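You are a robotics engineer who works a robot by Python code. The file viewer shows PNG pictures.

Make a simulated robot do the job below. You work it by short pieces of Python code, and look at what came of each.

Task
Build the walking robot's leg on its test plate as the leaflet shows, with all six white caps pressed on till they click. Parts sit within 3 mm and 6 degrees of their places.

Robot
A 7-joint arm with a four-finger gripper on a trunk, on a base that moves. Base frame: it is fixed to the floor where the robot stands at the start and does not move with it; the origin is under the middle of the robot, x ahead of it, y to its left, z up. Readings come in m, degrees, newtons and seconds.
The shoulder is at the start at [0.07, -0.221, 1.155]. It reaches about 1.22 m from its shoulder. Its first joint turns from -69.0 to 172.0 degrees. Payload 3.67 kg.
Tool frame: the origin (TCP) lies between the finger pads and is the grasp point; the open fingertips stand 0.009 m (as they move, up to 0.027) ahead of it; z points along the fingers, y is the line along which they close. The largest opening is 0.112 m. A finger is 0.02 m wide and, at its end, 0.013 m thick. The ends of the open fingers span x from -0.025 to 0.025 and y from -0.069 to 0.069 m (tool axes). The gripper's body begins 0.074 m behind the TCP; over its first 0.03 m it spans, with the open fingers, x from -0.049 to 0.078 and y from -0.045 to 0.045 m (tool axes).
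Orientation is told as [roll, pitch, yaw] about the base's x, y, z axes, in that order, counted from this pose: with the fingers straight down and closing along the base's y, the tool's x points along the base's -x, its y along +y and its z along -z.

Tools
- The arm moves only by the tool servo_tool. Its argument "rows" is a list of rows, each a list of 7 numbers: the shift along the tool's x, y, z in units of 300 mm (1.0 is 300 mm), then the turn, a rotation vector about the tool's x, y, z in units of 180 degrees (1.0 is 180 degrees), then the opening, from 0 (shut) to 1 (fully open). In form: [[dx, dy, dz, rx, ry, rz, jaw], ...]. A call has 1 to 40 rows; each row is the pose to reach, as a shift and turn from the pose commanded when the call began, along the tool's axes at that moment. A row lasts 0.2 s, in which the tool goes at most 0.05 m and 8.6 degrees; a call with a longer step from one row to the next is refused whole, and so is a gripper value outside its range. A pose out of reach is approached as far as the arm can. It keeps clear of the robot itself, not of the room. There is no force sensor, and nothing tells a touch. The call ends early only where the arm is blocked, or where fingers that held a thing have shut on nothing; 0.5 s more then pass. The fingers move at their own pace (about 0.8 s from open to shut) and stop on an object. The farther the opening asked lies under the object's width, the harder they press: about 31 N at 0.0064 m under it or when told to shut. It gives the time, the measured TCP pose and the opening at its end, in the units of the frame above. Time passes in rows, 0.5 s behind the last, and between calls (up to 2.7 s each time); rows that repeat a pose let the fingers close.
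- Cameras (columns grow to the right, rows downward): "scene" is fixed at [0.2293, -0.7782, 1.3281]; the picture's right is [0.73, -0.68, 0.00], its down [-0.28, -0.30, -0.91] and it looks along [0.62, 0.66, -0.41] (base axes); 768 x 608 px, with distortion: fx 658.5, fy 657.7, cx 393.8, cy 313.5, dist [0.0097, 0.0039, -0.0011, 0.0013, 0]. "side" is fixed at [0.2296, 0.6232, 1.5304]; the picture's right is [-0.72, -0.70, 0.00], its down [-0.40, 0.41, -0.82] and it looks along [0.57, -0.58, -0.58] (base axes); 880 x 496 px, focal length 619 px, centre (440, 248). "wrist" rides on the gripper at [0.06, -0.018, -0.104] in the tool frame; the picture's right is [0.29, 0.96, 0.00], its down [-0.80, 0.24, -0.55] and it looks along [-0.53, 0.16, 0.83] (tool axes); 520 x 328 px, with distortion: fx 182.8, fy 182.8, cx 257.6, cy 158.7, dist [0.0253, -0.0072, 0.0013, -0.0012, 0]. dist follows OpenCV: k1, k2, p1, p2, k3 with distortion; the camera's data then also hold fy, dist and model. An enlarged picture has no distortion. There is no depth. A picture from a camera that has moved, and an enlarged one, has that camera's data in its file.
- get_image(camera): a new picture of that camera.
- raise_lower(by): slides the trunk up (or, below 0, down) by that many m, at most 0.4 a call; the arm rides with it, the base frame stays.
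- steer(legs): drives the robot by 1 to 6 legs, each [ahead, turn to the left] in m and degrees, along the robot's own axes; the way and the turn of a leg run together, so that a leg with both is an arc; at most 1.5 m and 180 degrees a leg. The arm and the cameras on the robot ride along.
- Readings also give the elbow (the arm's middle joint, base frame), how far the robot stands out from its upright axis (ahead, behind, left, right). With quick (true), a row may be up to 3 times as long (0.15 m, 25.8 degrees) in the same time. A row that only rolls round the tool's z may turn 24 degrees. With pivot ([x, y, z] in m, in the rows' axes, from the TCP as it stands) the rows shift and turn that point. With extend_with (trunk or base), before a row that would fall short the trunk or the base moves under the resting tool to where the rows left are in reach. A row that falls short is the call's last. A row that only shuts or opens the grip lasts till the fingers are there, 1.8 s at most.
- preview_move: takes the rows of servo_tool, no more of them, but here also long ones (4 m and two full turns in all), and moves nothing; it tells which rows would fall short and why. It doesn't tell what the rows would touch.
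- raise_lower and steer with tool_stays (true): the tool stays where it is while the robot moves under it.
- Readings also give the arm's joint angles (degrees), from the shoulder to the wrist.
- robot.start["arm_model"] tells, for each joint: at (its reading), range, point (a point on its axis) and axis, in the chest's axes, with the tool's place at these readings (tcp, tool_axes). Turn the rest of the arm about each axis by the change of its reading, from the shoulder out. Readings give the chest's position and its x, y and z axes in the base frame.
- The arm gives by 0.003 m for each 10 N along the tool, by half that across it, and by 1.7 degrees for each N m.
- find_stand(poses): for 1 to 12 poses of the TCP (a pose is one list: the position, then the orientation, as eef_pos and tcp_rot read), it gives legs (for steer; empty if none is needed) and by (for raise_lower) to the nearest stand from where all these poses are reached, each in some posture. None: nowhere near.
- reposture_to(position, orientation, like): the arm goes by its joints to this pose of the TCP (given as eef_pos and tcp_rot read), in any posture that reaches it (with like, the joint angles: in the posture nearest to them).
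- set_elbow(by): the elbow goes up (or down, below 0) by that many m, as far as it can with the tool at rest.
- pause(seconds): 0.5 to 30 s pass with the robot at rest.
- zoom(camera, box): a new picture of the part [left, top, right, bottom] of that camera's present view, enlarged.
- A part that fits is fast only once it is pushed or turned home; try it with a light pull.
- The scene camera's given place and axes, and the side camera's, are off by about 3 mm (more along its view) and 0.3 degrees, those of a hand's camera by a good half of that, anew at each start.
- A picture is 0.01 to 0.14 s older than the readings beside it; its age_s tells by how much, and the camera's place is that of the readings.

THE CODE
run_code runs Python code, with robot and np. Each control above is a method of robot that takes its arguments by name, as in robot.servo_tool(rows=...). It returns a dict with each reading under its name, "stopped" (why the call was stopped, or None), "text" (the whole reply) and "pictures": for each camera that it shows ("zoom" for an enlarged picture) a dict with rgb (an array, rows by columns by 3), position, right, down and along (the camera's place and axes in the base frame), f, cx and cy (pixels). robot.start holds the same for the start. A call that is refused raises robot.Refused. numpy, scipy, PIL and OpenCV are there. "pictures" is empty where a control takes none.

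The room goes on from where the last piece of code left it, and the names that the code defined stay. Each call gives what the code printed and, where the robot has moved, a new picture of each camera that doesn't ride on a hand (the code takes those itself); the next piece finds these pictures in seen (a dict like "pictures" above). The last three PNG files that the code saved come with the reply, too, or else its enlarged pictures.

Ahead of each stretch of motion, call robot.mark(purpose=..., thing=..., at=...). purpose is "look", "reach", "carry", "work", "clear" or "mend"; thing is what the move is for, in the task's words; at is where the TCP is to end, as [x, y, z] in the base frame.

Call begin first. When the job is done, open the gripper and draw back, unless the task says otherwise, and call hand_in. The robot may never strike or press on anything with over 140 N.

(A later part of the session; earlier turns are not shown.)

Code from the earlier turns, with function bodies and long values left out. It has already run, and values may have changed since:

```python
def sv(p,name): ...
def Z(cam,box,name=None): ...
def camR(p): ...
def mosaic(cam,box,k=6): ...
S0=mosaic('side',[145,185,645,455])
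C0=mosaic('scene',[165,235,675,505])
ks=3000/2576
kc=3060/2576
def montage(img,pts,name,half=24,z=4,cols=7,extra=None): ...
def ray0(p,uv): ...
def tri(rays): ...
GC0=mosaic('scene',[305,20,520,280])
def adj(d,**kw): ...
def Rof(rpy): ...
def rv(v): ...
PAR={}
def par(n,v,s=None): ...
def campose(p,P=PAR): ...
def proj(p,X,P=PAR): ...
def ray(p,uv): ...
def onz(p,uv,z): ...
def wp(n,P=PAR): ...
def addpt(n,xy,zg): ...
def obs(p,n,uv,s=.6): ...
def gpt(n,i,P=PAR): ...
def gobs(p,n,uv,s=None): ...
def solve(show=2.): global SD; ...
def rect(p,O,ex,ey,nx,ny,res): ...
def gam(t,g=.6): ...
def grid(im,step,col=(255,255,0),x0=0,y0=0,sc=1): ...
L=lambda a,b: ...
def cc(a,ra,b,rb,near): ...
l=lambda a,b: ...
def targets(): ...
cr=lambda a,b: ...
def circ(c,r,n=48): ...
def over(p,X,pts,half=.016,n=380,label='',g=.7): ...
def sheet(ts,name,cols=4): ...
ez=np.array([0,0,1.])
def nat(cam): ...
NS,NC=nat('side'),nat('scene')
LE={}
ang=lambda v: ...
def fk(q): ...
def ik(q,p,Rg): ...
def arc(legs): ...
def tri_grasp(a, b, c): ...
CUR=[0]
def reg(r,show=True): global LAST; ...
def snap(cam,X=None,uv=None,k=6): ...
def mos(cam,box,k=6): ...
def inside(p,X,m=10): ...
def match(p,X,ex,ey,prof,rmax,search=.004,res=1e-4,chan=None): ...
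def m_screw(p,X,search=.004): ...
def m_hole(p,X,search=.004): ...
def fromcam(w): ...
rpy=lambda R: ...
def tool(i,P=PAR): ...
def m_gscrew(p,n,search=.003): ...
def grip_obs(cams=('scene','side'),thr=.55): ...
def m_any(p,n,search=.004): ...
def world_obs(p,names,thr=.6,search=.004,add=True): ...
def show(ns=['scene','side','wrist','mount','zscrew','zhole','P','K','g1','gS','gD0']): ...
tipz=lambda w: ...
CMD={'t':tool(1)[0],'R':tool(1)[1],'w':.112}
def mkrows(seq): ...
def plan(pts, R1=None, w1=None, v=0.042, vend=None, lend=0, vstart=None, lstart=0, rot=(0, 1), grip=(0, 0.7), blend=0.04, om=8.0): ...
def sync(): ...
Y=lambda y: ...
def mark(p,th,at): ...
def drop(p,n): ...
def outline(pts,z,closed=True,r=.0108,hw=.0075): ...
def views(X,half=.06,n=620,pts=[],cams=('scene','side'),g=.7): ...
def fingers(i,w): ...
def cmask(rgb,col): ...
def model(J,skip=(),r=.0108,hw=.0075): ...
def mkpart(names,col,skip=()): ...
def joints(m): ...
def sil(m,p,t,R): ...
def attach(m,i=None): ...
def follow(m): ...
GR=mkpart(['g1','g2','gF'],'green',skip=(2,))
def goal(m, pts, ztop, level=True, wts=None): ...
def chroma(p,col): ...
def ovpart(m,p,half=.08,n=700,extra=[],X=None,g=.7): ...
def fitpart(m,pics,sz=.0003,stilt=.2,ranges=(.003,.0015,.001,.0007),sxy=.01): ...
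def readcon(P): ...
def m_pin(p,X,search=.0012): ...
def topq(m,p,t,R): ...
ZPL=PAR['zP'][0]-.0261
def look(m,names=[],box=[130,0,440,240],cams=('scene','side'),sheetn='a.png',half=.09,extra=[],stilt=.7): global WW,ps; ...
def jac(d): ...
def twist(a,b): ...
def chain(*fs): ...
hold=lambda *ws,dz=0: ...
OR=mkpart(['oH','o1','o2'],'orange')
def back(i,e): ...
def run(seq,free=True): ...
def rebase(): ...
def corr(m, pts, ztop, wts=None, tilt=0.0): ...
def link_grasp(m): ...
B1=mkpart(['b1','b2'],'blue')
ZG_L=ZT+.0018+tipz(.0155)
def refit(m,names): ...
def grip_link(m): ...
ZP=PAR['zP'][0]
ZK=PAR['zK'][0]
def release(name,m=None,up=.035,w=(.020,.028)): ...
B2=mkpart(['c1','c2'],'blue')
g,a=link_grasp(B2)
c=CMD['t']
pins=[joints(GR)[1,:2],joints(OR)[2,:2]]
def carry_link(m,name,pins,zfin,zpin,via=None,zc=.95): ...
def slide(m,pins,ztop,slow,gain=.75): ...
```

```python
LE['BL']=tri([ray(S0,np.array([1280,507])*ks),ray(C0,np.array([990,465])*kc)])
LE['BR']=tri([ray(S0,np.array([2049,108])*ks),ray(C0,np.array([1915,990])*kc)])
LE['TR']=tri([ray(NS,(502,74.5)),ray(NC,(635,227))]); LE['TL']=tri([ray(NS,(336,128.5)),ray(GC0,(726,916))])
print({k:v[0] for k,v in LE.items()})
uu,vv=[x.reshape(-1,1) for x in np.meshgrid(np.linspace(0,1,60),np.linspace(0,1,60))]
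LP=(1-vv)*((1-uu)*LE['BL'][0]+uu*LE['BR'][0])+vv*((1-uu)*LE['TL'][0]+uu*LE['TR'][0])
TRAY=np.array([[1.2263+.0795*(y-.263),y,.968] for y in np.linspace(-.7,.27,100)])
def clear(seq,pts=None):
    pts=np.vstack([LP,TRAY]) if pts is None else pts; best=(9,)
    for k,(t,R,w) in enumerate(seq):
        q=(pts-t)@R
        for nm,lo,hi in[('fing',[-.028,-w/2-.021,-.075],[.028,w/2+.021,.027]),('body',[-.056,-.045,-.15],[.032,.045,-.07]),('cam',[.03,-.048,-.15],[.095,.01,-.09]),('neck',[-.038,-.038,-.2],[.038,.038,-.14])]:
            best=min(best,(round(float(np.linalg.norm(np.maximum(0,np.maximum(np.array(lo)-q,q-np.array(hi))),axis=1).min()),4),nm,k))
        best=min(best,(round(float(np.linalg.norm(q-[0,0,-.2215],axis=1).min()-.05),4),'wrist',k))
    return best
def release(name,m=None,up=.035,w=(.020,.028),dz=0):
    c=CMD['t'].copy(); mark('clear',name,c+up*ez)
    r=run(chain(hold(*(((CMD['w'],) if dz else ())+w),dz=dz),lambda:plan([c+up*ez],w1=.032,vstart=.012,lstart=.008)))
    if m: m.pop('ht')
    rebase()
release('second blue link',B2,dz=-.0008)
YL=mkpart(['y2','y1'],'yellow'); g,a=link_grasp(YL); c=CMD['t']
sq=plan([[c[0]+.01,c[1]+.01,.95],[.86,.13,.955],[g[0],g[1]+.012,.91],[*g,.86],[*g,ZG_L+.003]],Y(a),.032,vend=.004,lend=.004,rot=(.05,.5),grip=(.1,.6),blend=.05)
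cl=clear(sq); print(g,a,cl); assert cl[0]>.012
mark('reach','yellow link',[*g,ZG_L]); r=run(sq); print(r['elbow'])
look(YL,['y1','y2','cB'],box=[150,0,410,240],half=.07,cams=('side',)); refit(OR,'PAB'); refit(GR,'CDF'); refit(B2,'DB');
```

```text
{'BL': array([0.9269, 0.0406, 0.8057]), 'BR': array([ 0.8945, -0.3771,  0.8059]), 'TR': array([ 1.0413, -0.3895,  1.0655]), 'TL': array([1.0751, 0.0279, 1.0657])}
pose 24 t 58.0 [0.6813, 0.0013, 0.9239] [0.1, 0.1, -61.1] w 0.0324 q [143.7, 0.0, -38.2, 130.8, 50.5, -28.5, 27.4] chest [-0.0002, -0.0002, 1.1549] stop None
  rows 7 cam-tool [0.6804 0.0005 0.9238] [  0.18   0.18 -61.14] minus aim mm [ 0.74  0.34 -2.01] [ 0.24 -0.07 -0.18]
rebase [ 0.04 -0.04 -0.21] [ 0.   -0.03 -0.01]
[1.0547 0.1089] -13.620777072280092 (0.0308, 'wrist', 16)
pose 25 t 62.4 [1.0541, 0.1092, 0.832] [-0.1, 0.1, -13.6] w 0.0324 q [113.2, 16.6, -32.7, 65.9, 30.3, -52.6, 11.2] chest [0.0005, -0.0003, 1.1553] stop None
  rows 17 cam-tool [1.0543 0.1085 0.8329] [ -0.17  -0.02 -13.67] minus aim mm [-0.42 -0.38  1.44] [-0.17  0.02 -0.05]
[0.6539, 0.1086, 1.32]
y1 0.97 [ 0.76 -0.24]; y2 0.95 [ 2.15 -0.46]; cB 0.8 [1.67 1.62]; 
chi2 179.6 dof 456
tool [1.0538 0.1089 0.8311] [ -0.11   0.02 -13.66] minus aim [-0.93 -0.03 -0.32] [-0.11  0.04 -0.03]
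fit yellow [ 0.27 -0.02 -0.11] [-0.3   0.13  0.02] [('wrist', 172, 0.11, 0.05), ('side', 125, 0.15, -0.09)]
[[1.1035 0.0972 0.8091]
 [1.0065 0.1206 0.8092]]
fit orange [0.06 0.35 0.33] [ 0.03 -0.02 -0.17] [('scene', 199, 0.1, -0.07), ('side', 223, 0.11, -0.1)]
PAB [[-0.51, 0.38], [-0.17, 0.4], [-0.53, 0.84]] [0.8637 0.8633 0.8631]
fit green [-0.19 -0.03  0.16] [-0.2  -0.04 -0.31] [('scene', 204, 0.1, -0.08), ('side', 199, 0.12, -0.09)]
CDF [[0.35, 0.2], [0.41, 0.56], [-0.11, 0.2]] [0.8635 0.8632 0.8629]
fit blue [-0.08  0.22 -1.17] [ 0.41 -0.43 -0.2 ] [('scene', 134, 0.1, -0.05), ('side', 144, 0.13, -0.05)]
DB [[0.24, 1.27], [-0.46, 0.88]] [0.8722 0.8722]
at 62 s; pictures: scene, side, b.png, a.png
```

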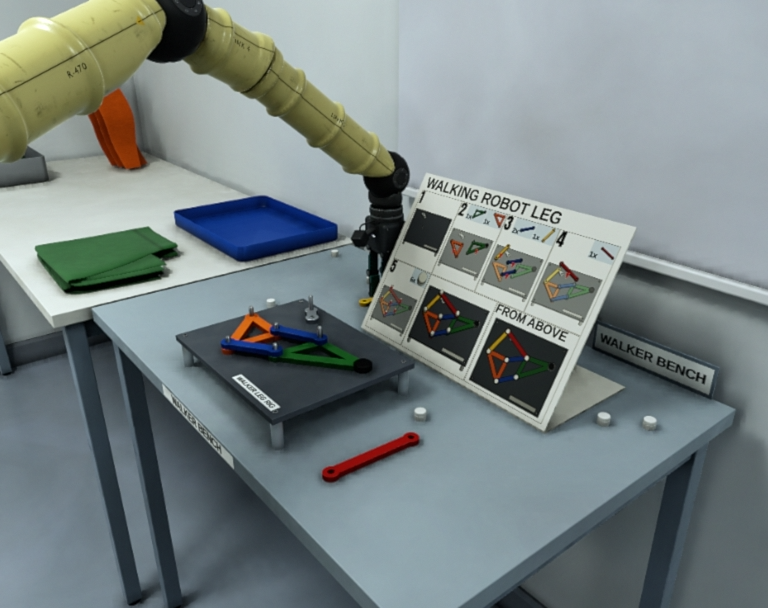

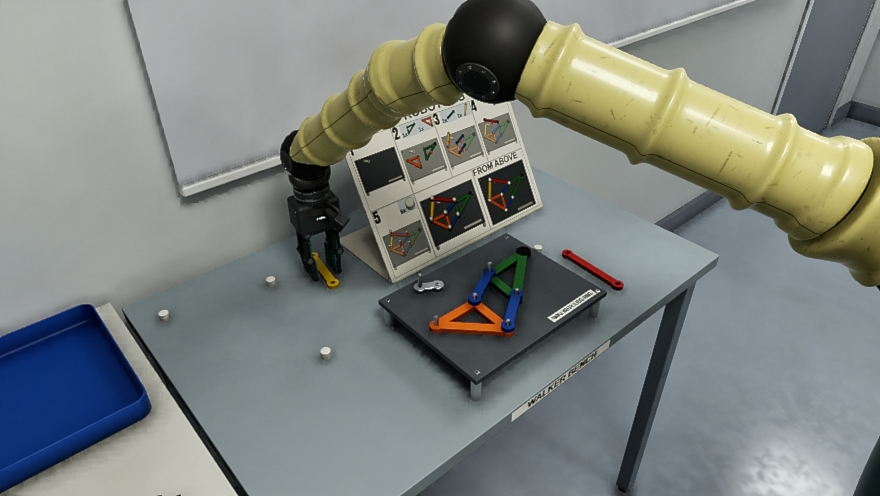

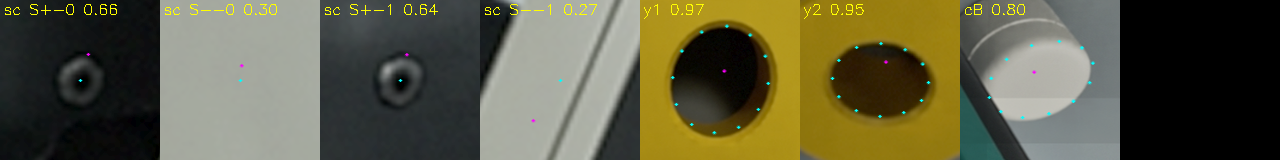

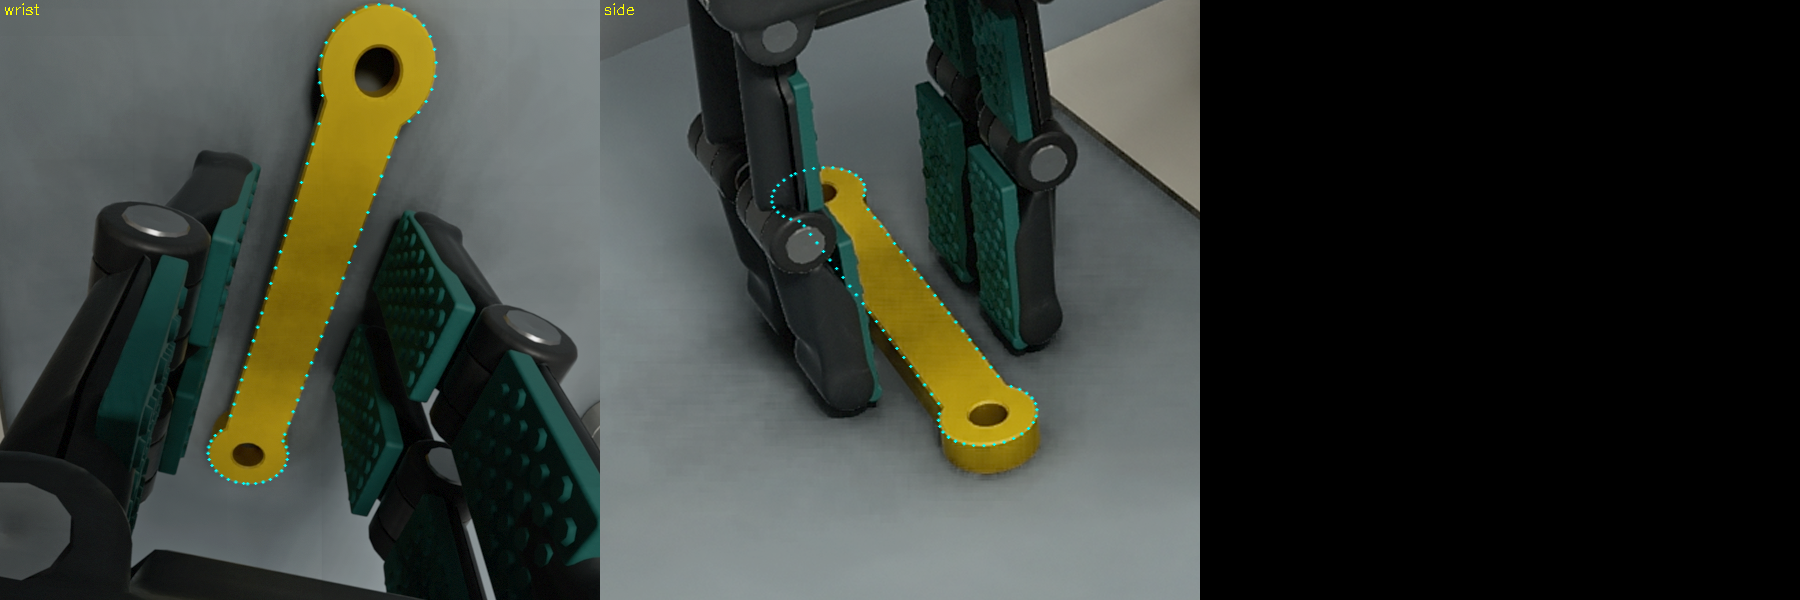

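```python
print(L('y1','y2')); YL=mkpart(['y2','y1'],'yellow')
def grip_link(m,cams=('scene','side'),gain=.6):
    g,a=link_grasp(m); d=np.r_[g,ZG_L]-tool(CUR[0])[0]; assert np.linalg.norm(d)<.009; d[:2]*=gain
    r=run(chain(lambda:plan([CMD['t']+d],w1=.021,v=.003),hold(.015,.009,.009)),False)
    look(m,[],box=[170,0,380,240],half=.07,cams=cams); attach(m); assert .011<r['width']<.018 and not r['stopped']
grip_link(YL,('side',)); rebase()
pins=[PAR['K'],joints(OR)[1,:2]]; print(np.linalg.norm(pins[0]-pins[1]))
tg,Rg=goal(YL,pins,ZPL+.018,level=False); th,_=goal(YL,pins,ZK+.002+.009,level=False); c=CMD['t']; print(tg,rpy(Rg))
sq=plan([[c[0],c[1],.87],[c[0]-.03,c[1]+.012,.92],[.9,.12,.96],[tg[0],tg[1],.96],th],Rg,vstart=.012,lstart=.01,vend=.002,lend=.004,rot=(.4,.85),blend=.045)
cl=clear(sq); print(cl); assert cl[0]>.012
mark('carry','yellow link',tg); r=run(sq)
look(YL,['P','sFL','kS'],box=[100,0,450,240],half=.07); print((joints(YL)[:,:2]-pins)*1000)
```

```text
99.77
pose 26 t 64.2 [1.0544, 0.1085, 0.8284] [-0.1, 0.2, -13.6] w 0.0159 q [112.9, 16.8, -32.5, 65.6, 30.3, -52.7, 11.3] chest [0.0006, -0.0003, 1.1553] stop None
  rows 5 cam-tool [1.0555 0.1084 0.8297] [ -0.05   0.19 -13.62] minus aim mm [ 0.15 -0.51  0.91] [ 0.   0.2 -0. ]

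chi2 185.7 dof 466
tool [1.0544 0.109  0.829 ] [ -0.08   0.18 -13.62] minus aim [-0.97  0.05  0.22] [-0.03  0.19 -0.  ]
fit yellow [ 0.08 -0.01 -0.14] [-0.18  0.02 -0.02] [('wrist', 124, 0.09, 0.04), ('side', 106, 0.11, 0.05)]
[[1.1034 0.0972 0.8092]
 [1.0064 0.1206 0.8092]]
in hand mm [[-50.46, 0.09, 19.62], [49.31, 0.05, 19.97]]
rebase [-0.04  0.   -0.01] [-0.01  0.01 -0.  ]
0.10016157718408661
[0.7888 0.0849 0.8921] [  0.       0.     -29.0364]
(0.0313, 'wrist', 0)
pose 27 t 67.5 [0.7869, 0.0843, 0.9214] [0.1, 0.1, -29.0] w 0.0159 q [138.0, 1.7, -33.3, 113.4, 37.8, -35.0, 15.1] chest [-0.0, -0.0001, 1.1552] stop None
  rows 14 cam-tool [0.7875 0.0861 0.9214] [  0.11   0.05 -29.09] minus aim mm [-1.28  1.17  1.01] [ 0.12 -0.01 -0.05]
P 0.91 [-0.56  1.03]; sFL 0.47 [2.72 2.17]; kS 0.32 [-2.72  0.79]; 
chi2 196.0 dof 482
tool [0.7881 0.0847 0.9208] [  0.12   0.12 -29.05] minus aim [-0.66 -0.24  0.34] [ 0.16  0.05 -0.01]
fit yellow [-0.19 -0.08  0.23] [ 0.48 -0.23 -0.02] [('wrist', 122, 0.07, -0.02), ('scene', 92, 0.1, -0.02), ('side', 95, 0.1, -0.05)]
in hand mm [[-50.33, -0.09, 19.41], [49.44, -0.09, 19.71]]
[[0.8321 0.0602 0.9013]
 [0.7448 0.1087 0.9012]]
[[-1.0555 -0.1954]
 [-0.6822 -0.3313]]
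at 68 s; pictures: scene, side, b.png, a.png
```

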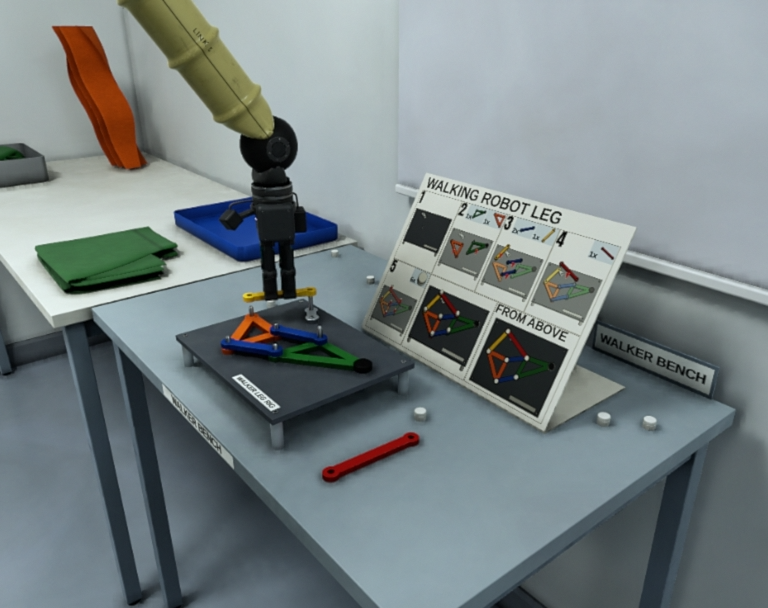

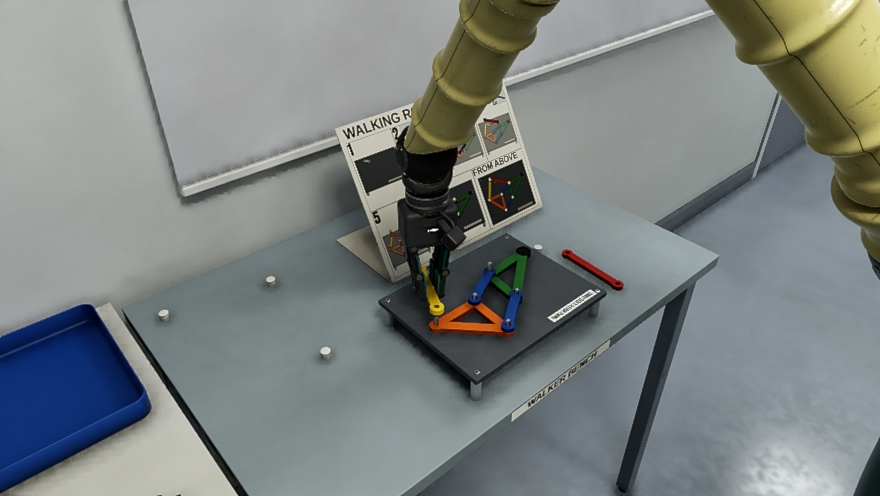

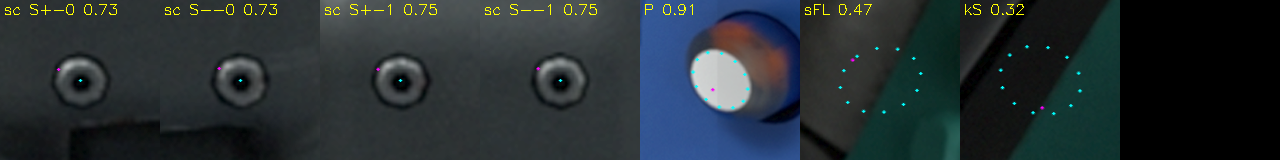

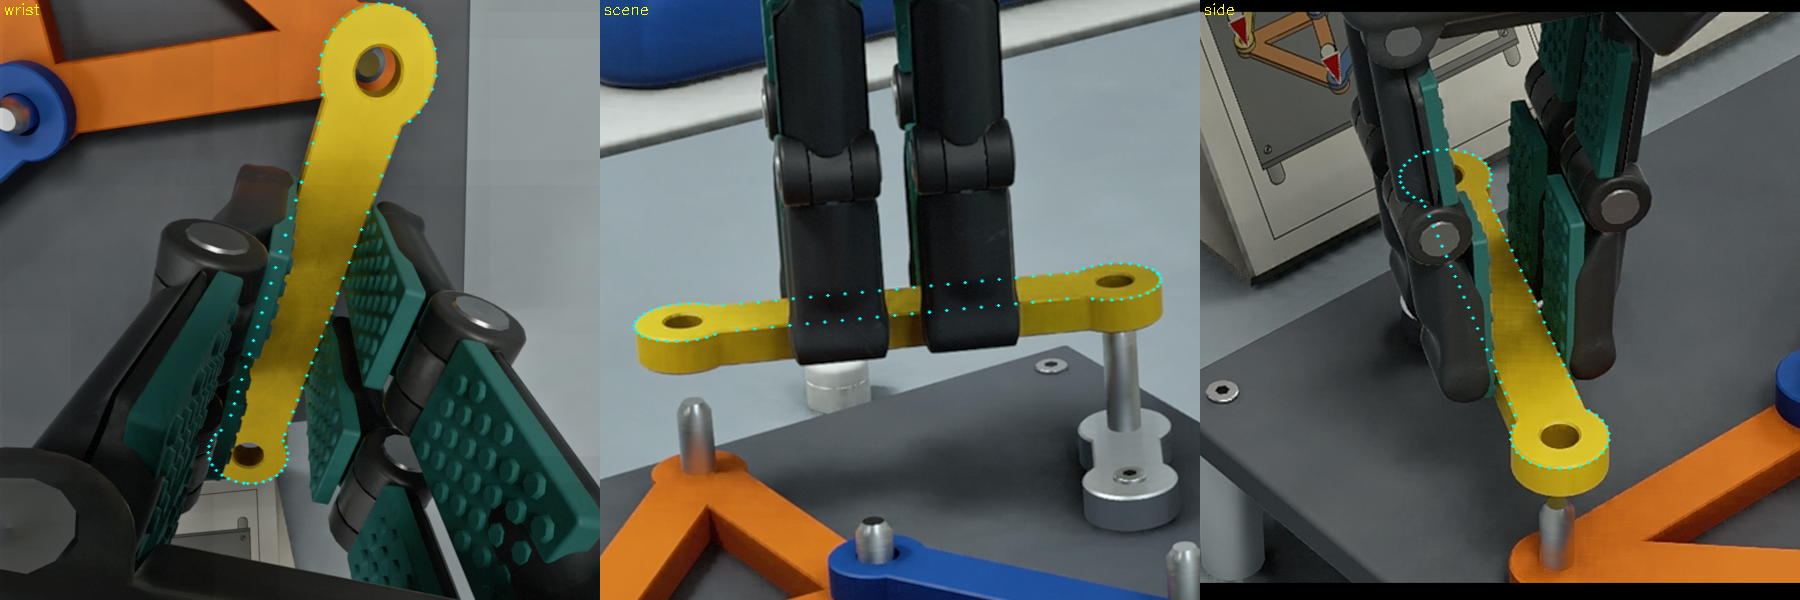

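```python
r=slide(YL,pins,ZPL+.0176,.014,gain=.7)
look(YL,['P'],box=[100,0,450,240],half=.07); print((joints(YL)[:,:2]-pins)*1000); refit(OR,'PAB'); refit(GR,'CDF');
```

```text
corr [  0.87   0.26 -29.3 ] 0.04
pose 28 t 69.4 [0.7894, 0.084, 0.8925] [0.1, 0.2, -29.0] w 0.0159 q [135.9, 3.5, -31.8, 113.1, 38.6, -32.3, 14.5] chest [0.0002, -0.0003, 1.1552] stop None
  rows 8 cam-tool [0.789  0.0847 0.8914] [  0.1    0.09 -29.07] minus aim mm [-0.35 -0.42  0.27] [ 0.13  0.03 -0.07]
P 0.93 [0.41 0.28]; 
chi2 203.4 dof 498
tool [0.7885 0.0851 0.8925] [  0.09   0.1  -29.05] minus aim [-0.86 -0.04  1.34] [ 0.13  0.05 -0.05]
fit yellow [ 0.04 -0.01 -0.02] [ 0.23 -0.18 -0.02] [('wrist', 119, 0.07, -0.02), ('scene', 95, 0.11, -0.02), ('side', 105, 0.11, -0.08)]
in hand mm [[-50.37, -0.1, 19.4], [49.4, -0.06, 19.77]]
[[0.8325 0.0606 0.873 ]
 [0.7453 0.109  0.8728]]
[[-0.6196  0.1549]
 [-0.2261  0.0551]]
fit orange [-0.07 -0.06  0.03] [-0.01 -0.04  0.07] [('scene', 169, 0.1, -0.09), ('side', 199, 0.13, -0.11)]
PAB [[-0.56, 0.37], [-0.34, 0.38], [-0.59, 0.71]] [0.8637 0.8634 0.8631]
fit green [-0.05  0.02  0.02] [ 0.   -0.03  0.  ] [('scene', 205, 0.09, -0.08), ('side', 198, 0.12, -0.08)]
CDF [[0.28, 0.25], [0.36, 0.59], [-0.16, 0.26]] [0.8636 0.8632 0.8629]
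at 69 s; pictures: scene, side, b.png, a.png
```

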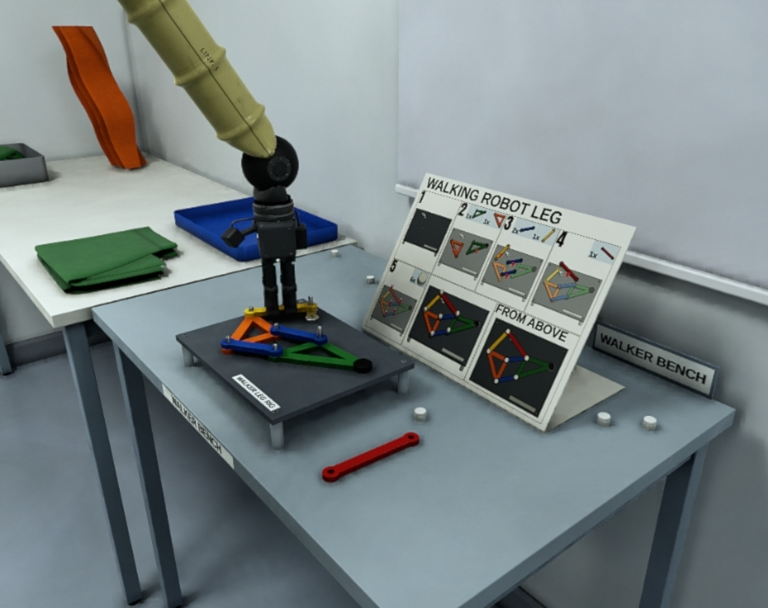

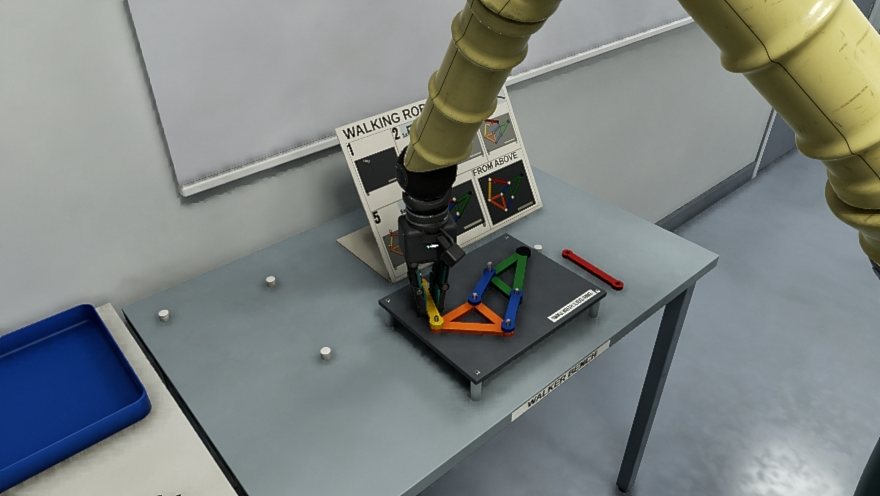

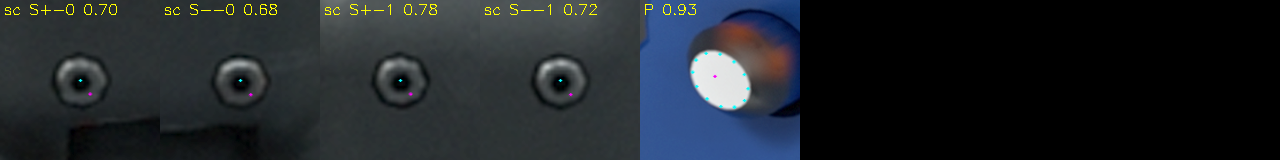

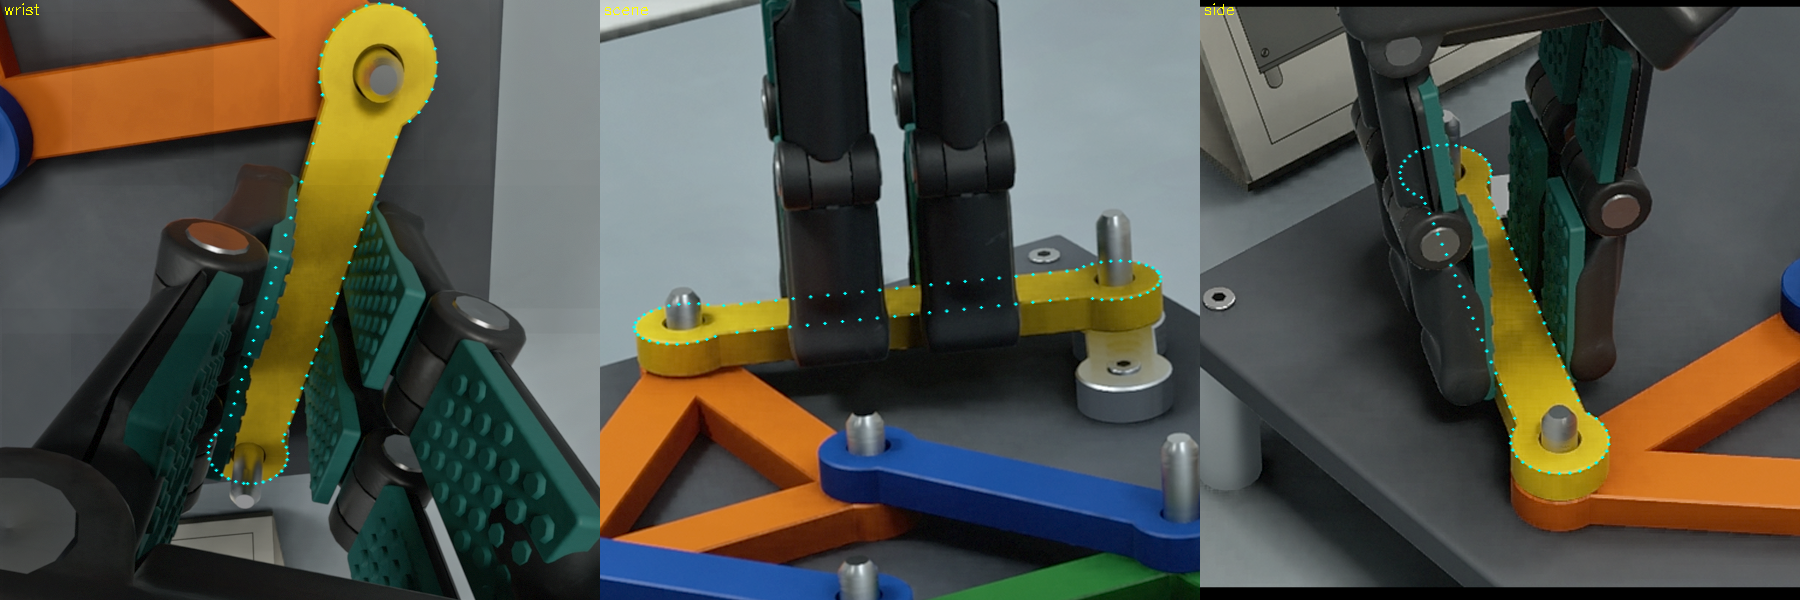

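```python
release('yellow link',YL)
RD=mkpart(['r1','r2'],'red'); g,a=link_grasp(RD); c=CMD['t']
sq=plan([[c[0],c[1]-.01,.95],[g[0],g[1],.94],[*g,ZG_L+.003]],Y(a),.032,vend=.004,lend=.004,rot=(.05,.6),grip=(.1,.6),blend=.05)
mark('reach','red link',[*g,ZG_L]); r=run(sq)
look(RD,['r1','r2','cD'],box=[150,0,410,240],half=.08); refit(OR,'PAB'); refit(GR,'CDF'); pg=refit(YL,'KA')
def pinviews(PP,name,extra=lambda X:[]):
    tl=[]
    for cam in('scene','side'):
        for k,X in PP.items():
            p=snap(cam,X); tl.append(over(p,X-.003*ez,[circ(X,.0025,12),circ(X-.003*ez,.004,16)]+extra(X),half=.013,n=300,label=k))
    sheet(tl,name,len(PP))
pinviews({'K':wp('K'),'C':np.r_[joints(GR)[0,:2],ZK]},'c.png')
```

```text
pose 29 t 71.9 [0.7891, 0.0844, 0.9254] [0.1, 0.2, -29.0] w 0.0309 q [138.1, 1.1, -33.8, 113.2, 38.2, -35.9, 14.9] chest [0.0002, -0.0001, 1.1547] stop None
  rows 6 cam-tool [0.7879 0.0854 0.9261] [  0.11   0.05 -29.07] minus aim mm [-1.48  0.26 -0.06] [ 0.12 -0.01 -0.06]
rebase [-0.14 -0.02  0.03] [0.01 0.   0.  ]
pose 30 t 75.3 [0.6868, -0.2581, 0.8336] [0.1, 0.1, -7.5] w 0.0309 q [155.3, 34.7, -55.7, 127.0, 15.4, -12.0, -24.5] chest [0.0004, -0.0006, 1.1548] stop None
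  rows 15 cam-tool [ 0.6873 -0.2581  0.8348] [ 0.11  0.17 -7.48] minus aim mm [-0.43 -1.12  3.31] [0.13 0.15 0.03]
r1 0.95 [ 0.69 -0.19]; r2 0.98 [ 0.19 -0.21]; cD -0.06 [-2.9  3. ]; 
chi2 206.9 dof 520
tool [ 0.6872 -0.2579  0.834 ] [ 0.11  0.15 -7.51] minus aim [-0.56 -0.86  2.58] [ 0.13  0.14 -0.01]
fit red [ 0.11  0.04 -0.2 ] [0.24 0.01 0.01] [('wrist', 197, 0.15, 0.04), ('scene', 127, 0.12, 0.02), ('side', 144, 0.13, 0.06)]
[[ 0.7498 -0.2651  0.8091]
 [ 0.626  -0.2488  0.8092]]
fit orange [ 0.05  0.01 -0.07] [ 0.04  0.   -0.03] [('scene', 174, 0.08, -0.07), ('side', 199, 0.13, -0.12)]
PAB [[-0.51, 0.37], [-0.21, 0.38], [-0.52, 0.78]] [0.8636 0.8633 0.863 ]
fit green [-0.15  0.19  0.07] [-0.03  0.   -0.05] [('scene', 160, 0.1, -0.09), ('side', 198, 0.14, -0.14)]
CDF [[0.1, 0.42], [0.2, 0.84], [-0.43, 0.43]] [0.8636 0.8632 0.863 ]
fit yellow [-0.02 -0.05 -0.7 ] [ 0.15  0.02 -0.03] [('scene', 160, 0.12, -0.11), ('side', 160, 0.27, -0.24)]
KA [[-0.62, 0.1], [-0.4, 0.44]] [0.8722 0.8722]
at 75 s; pictures: scene, side, b.png, a.png, c.png
```

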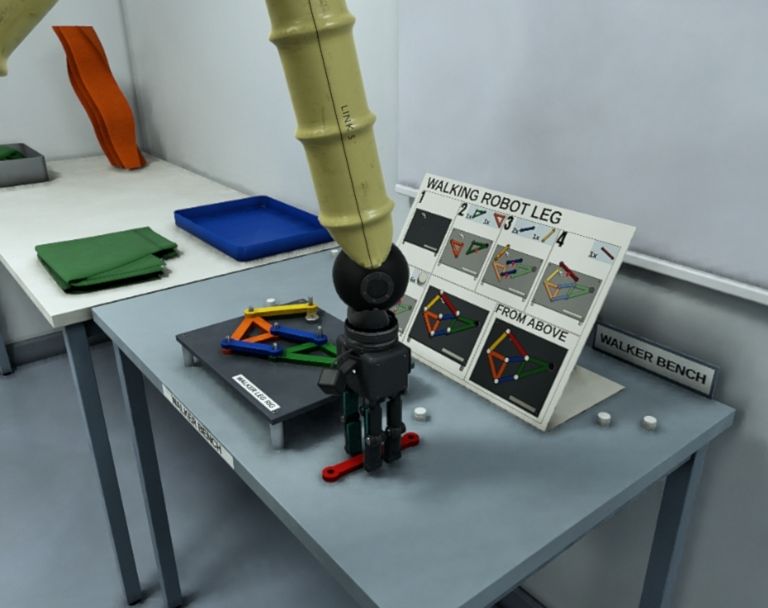

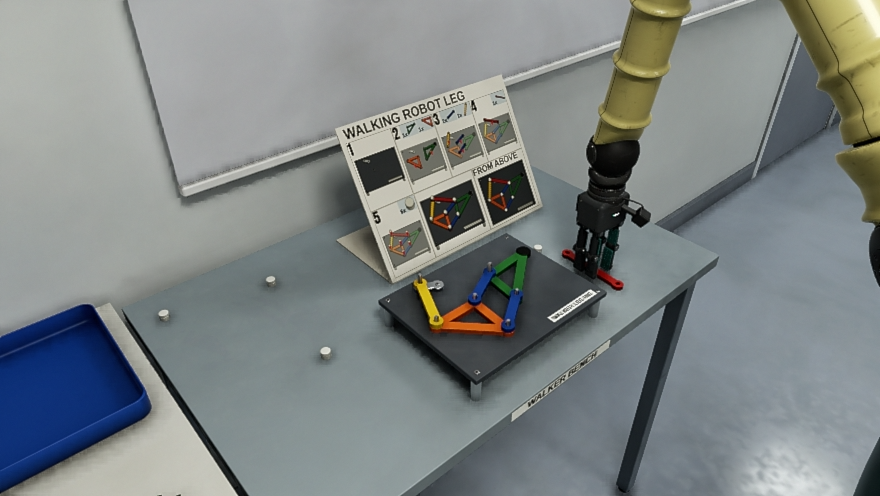

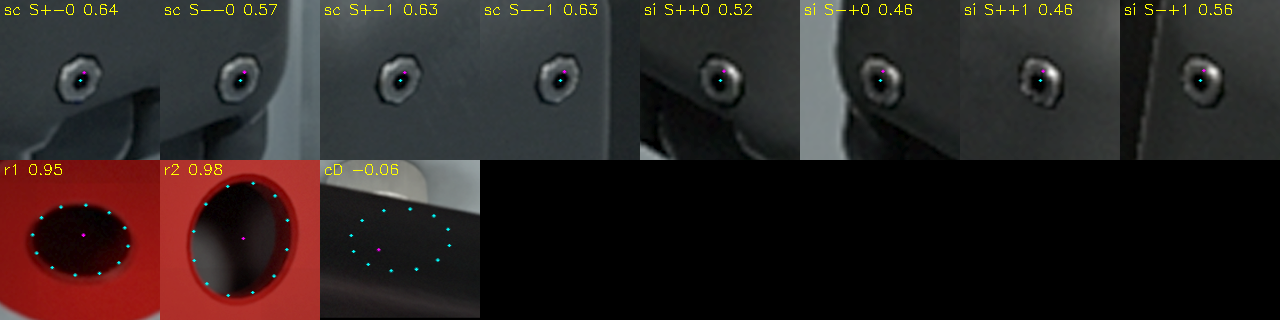

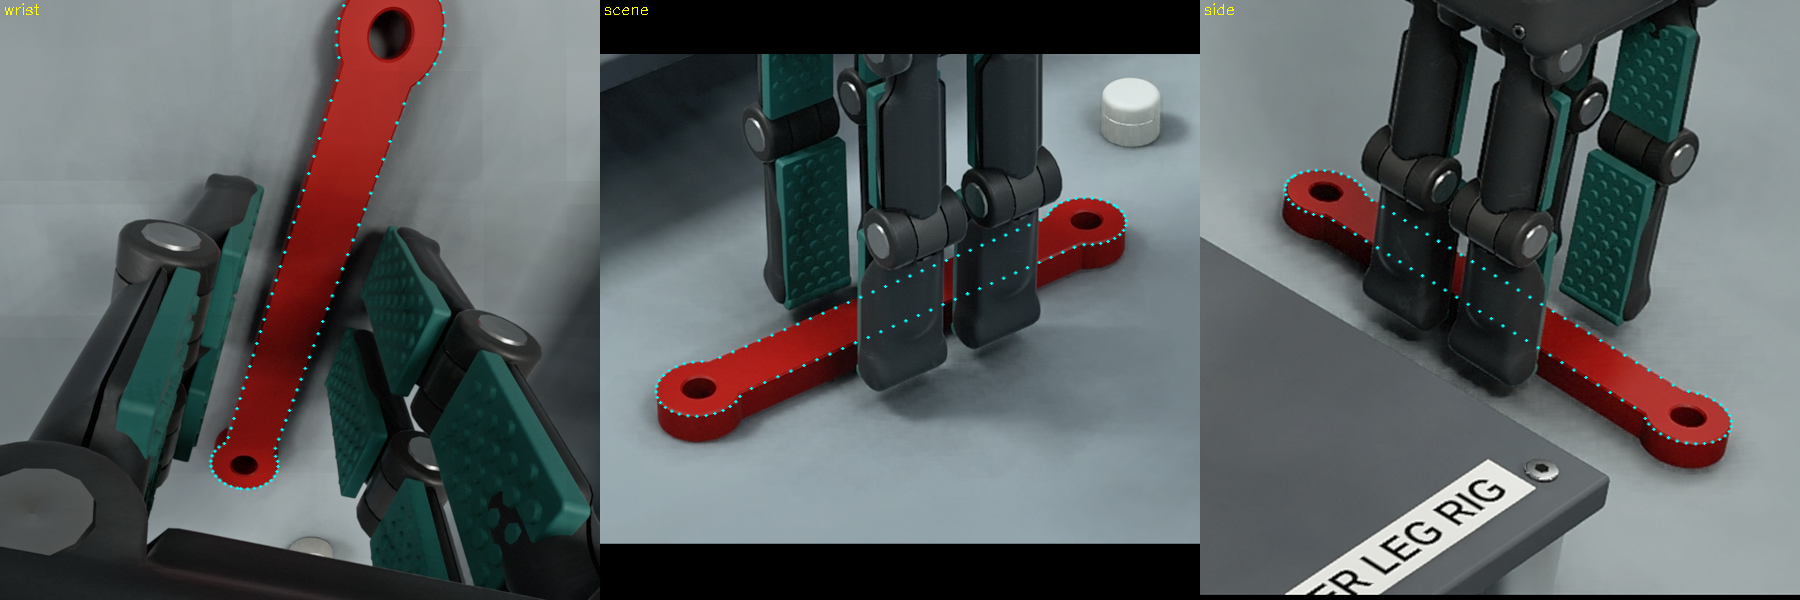

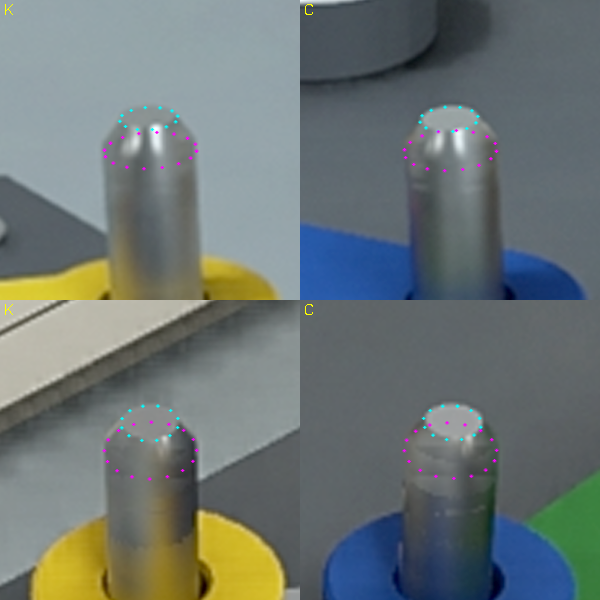

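```python
RD=mkpart(['r1','r2'],'red'); grip_link(RD); rebase()
pins=[PAR['K'],joints(GR)[0,:2]]; print(np.linalg.norm(pins[0]-pins[1]),L('r1','r2'))
carry_link(RD,'red link',pins,ZPL+.027,ZK,zc=.955)
look(RD,['P','sFL','kS','sFR'],box=[100,0,450,240],half=.08); print((joints(RD)[:,:2]-pins)*1000)
```

```text
pose 31 t 76.9 [0.6877, -0.2567, 0.8281] [0.1, 0.1, -7.5] w 0.016 q [154.7, 35.3, -55.2, 126.7, 15.4, -11.6, -24.4] chest [0.0003, -0.0005, 1.1548] stop None
  rows 5 cam-tool [ 0.6889 -0.2575  0.8272] [ 0.05  0.21 -7.44] minus aim mm [ 0.82 -1.06  1.3 ] [0.08 0.2  0.07]

chi2 214.4 dof 538
tool [ 0.6881 -0.2565  0.8274] [ 0.07  0.18 -7.49] minus aim [0.   0.03 1.55] [0.09 0.17 0.01]
fit red [ 0.14  0.61 -0.18] [ 0.37 -0.03 -0.01] [('wrist', 140, 0.14, 0.05), ('scene', 116, 0.07, -0.0), ('side', 141, 0.16, 0.06)]
[[ 0.7498 -0.2646  0.8091]
 [ 0.6261 -0.2483  0.8091]]
in hand mm [[-62.25, -0.01, 18.12], [62.53, 0.02, 18.47]]
rebase [-0.03 -0.05  0.15] [-0.01  0.01 -0.  ]
0.12436238153738696 124.79
[0.8014 0.0071 0.8996] [ 0.      0.     59.2877]
pose 32 t 80.6 [0.8018, 0.006, 0.9184] [-0.1, 0.0, 59.3] w 0.016 q [148.6, 21.5, -28.1, 114.4, -4.1, -28.2, -45.0] chest [-0.0005, -0.0006, 1.1547] stop None
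  rows 17 cam-tool [0.8017 0.0065 0.9166] [-0.12  0.06 59.29] minus aim mm [ 0.3  -0.58 -2.35] [-0.11 -0.07 -0.  ]
P 0.92 [ 0.94 -0.68]; sFL 0.91 [-0.29 -1.11]; kS 0.39 [-0.38 -0.71]; 
chi2 222.6 dof 556
tool [0.8015 0.0061 0.9182] [-0.07  0.07 59.28] minus aim [ 0.11 -0.96 -0.71] [-0.1  -0.02 -0.01]
fit red [-0.11  0.11  0.04] [-0.4  -0.76  0.06] [('wrist', 140, 0.15, 0.08), ('scene', 113, 0.13, -0.02), ('side', 93, 0.15, -0.09)]
in hand mm [[-62.28, 0.21, 18.04], [62.5, 0.1, 18.48]]
[[ 0.8331  0.0597  0.9001]
 [ 0.7695 -0.0476  0.8998]]
[[ 0.0581 -0.6723]
 [-0.046  -1.094 ]]
at 81 s; pictures: scene, side, b.png, a.png
```

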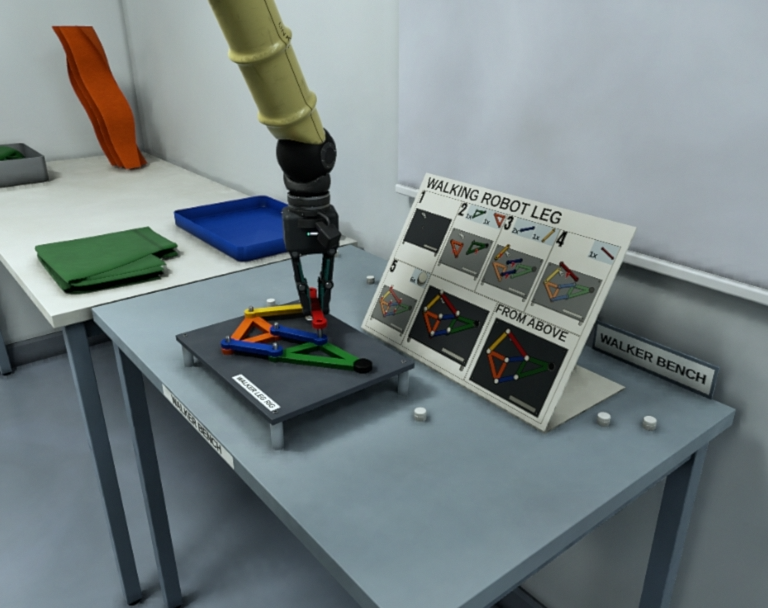

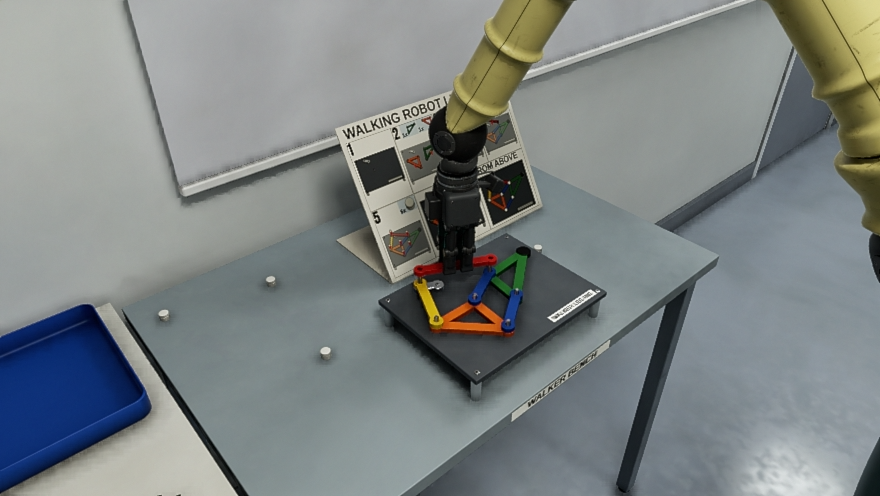

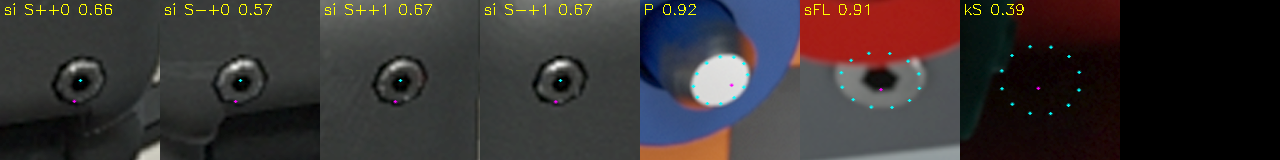

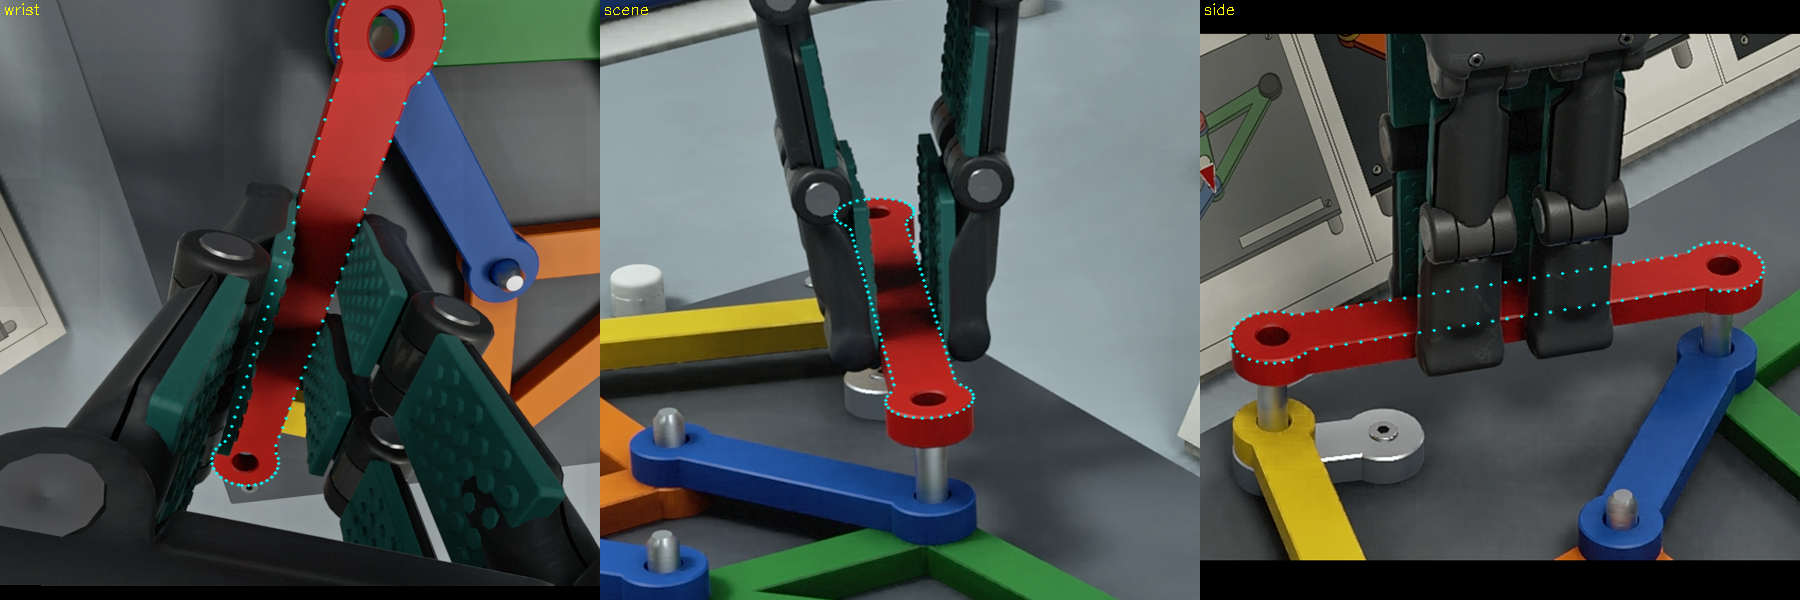

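```python
r=slide(RD,pins,ZPL+.0262,.005,gain=.45)
look(RD,['P'],box=[100,0,450,240],half=.08); print((joints(RD)[:,:2]-pins)*1000)
```

```text
corr [ -0.01   0.88 -19.46] -0.06
pose 33 t 82.1 [0.8005, 0.0071, 0.8985] [-0.1, 0.0, 59.3] w 0.016 q [146.7, 22.2, -27.4, 114.3, -4.1, -26.5, -44.8] chest [-0.0006, -0.0005, 1.1547] stop None
  rows 5 cam-tool [0.8004 0.0082 0.9003] [-0.16  0.12 59.18] minus aim mm [-0.98  0.75  0.87] [-0.18 -0.07 -0.05]
P 0.88 [-0.98  1.96]; 
chi2 232.4 dof 572
tool [0.801  0.0069 0.8996] [-0.13  0.08 59.24] minus aim [-0.34 -0.55  0.11] [-0.14 -0.07  0.01]
fit red [ 0.04 -0.04  0.01] [-0.18 -0.11  0.04] [('wrist', 142, 0.11, 0.03), ('scene', 125, 0.12, -0.05), ('side', 117, 0.13, -0.06)]
in hand mm [[-62.27, 0.2, 18.12], [62.51, -0.0, 18.37]]
[[ 0.8327  0.0605  0.8814]
 [ 0.7691 -0.0469  0.8813]]
[[-0.3451  0.0804]
 [-0.4425 -0.3456]]
at 82 s; pictures: scene, side, b.png, a.png
```

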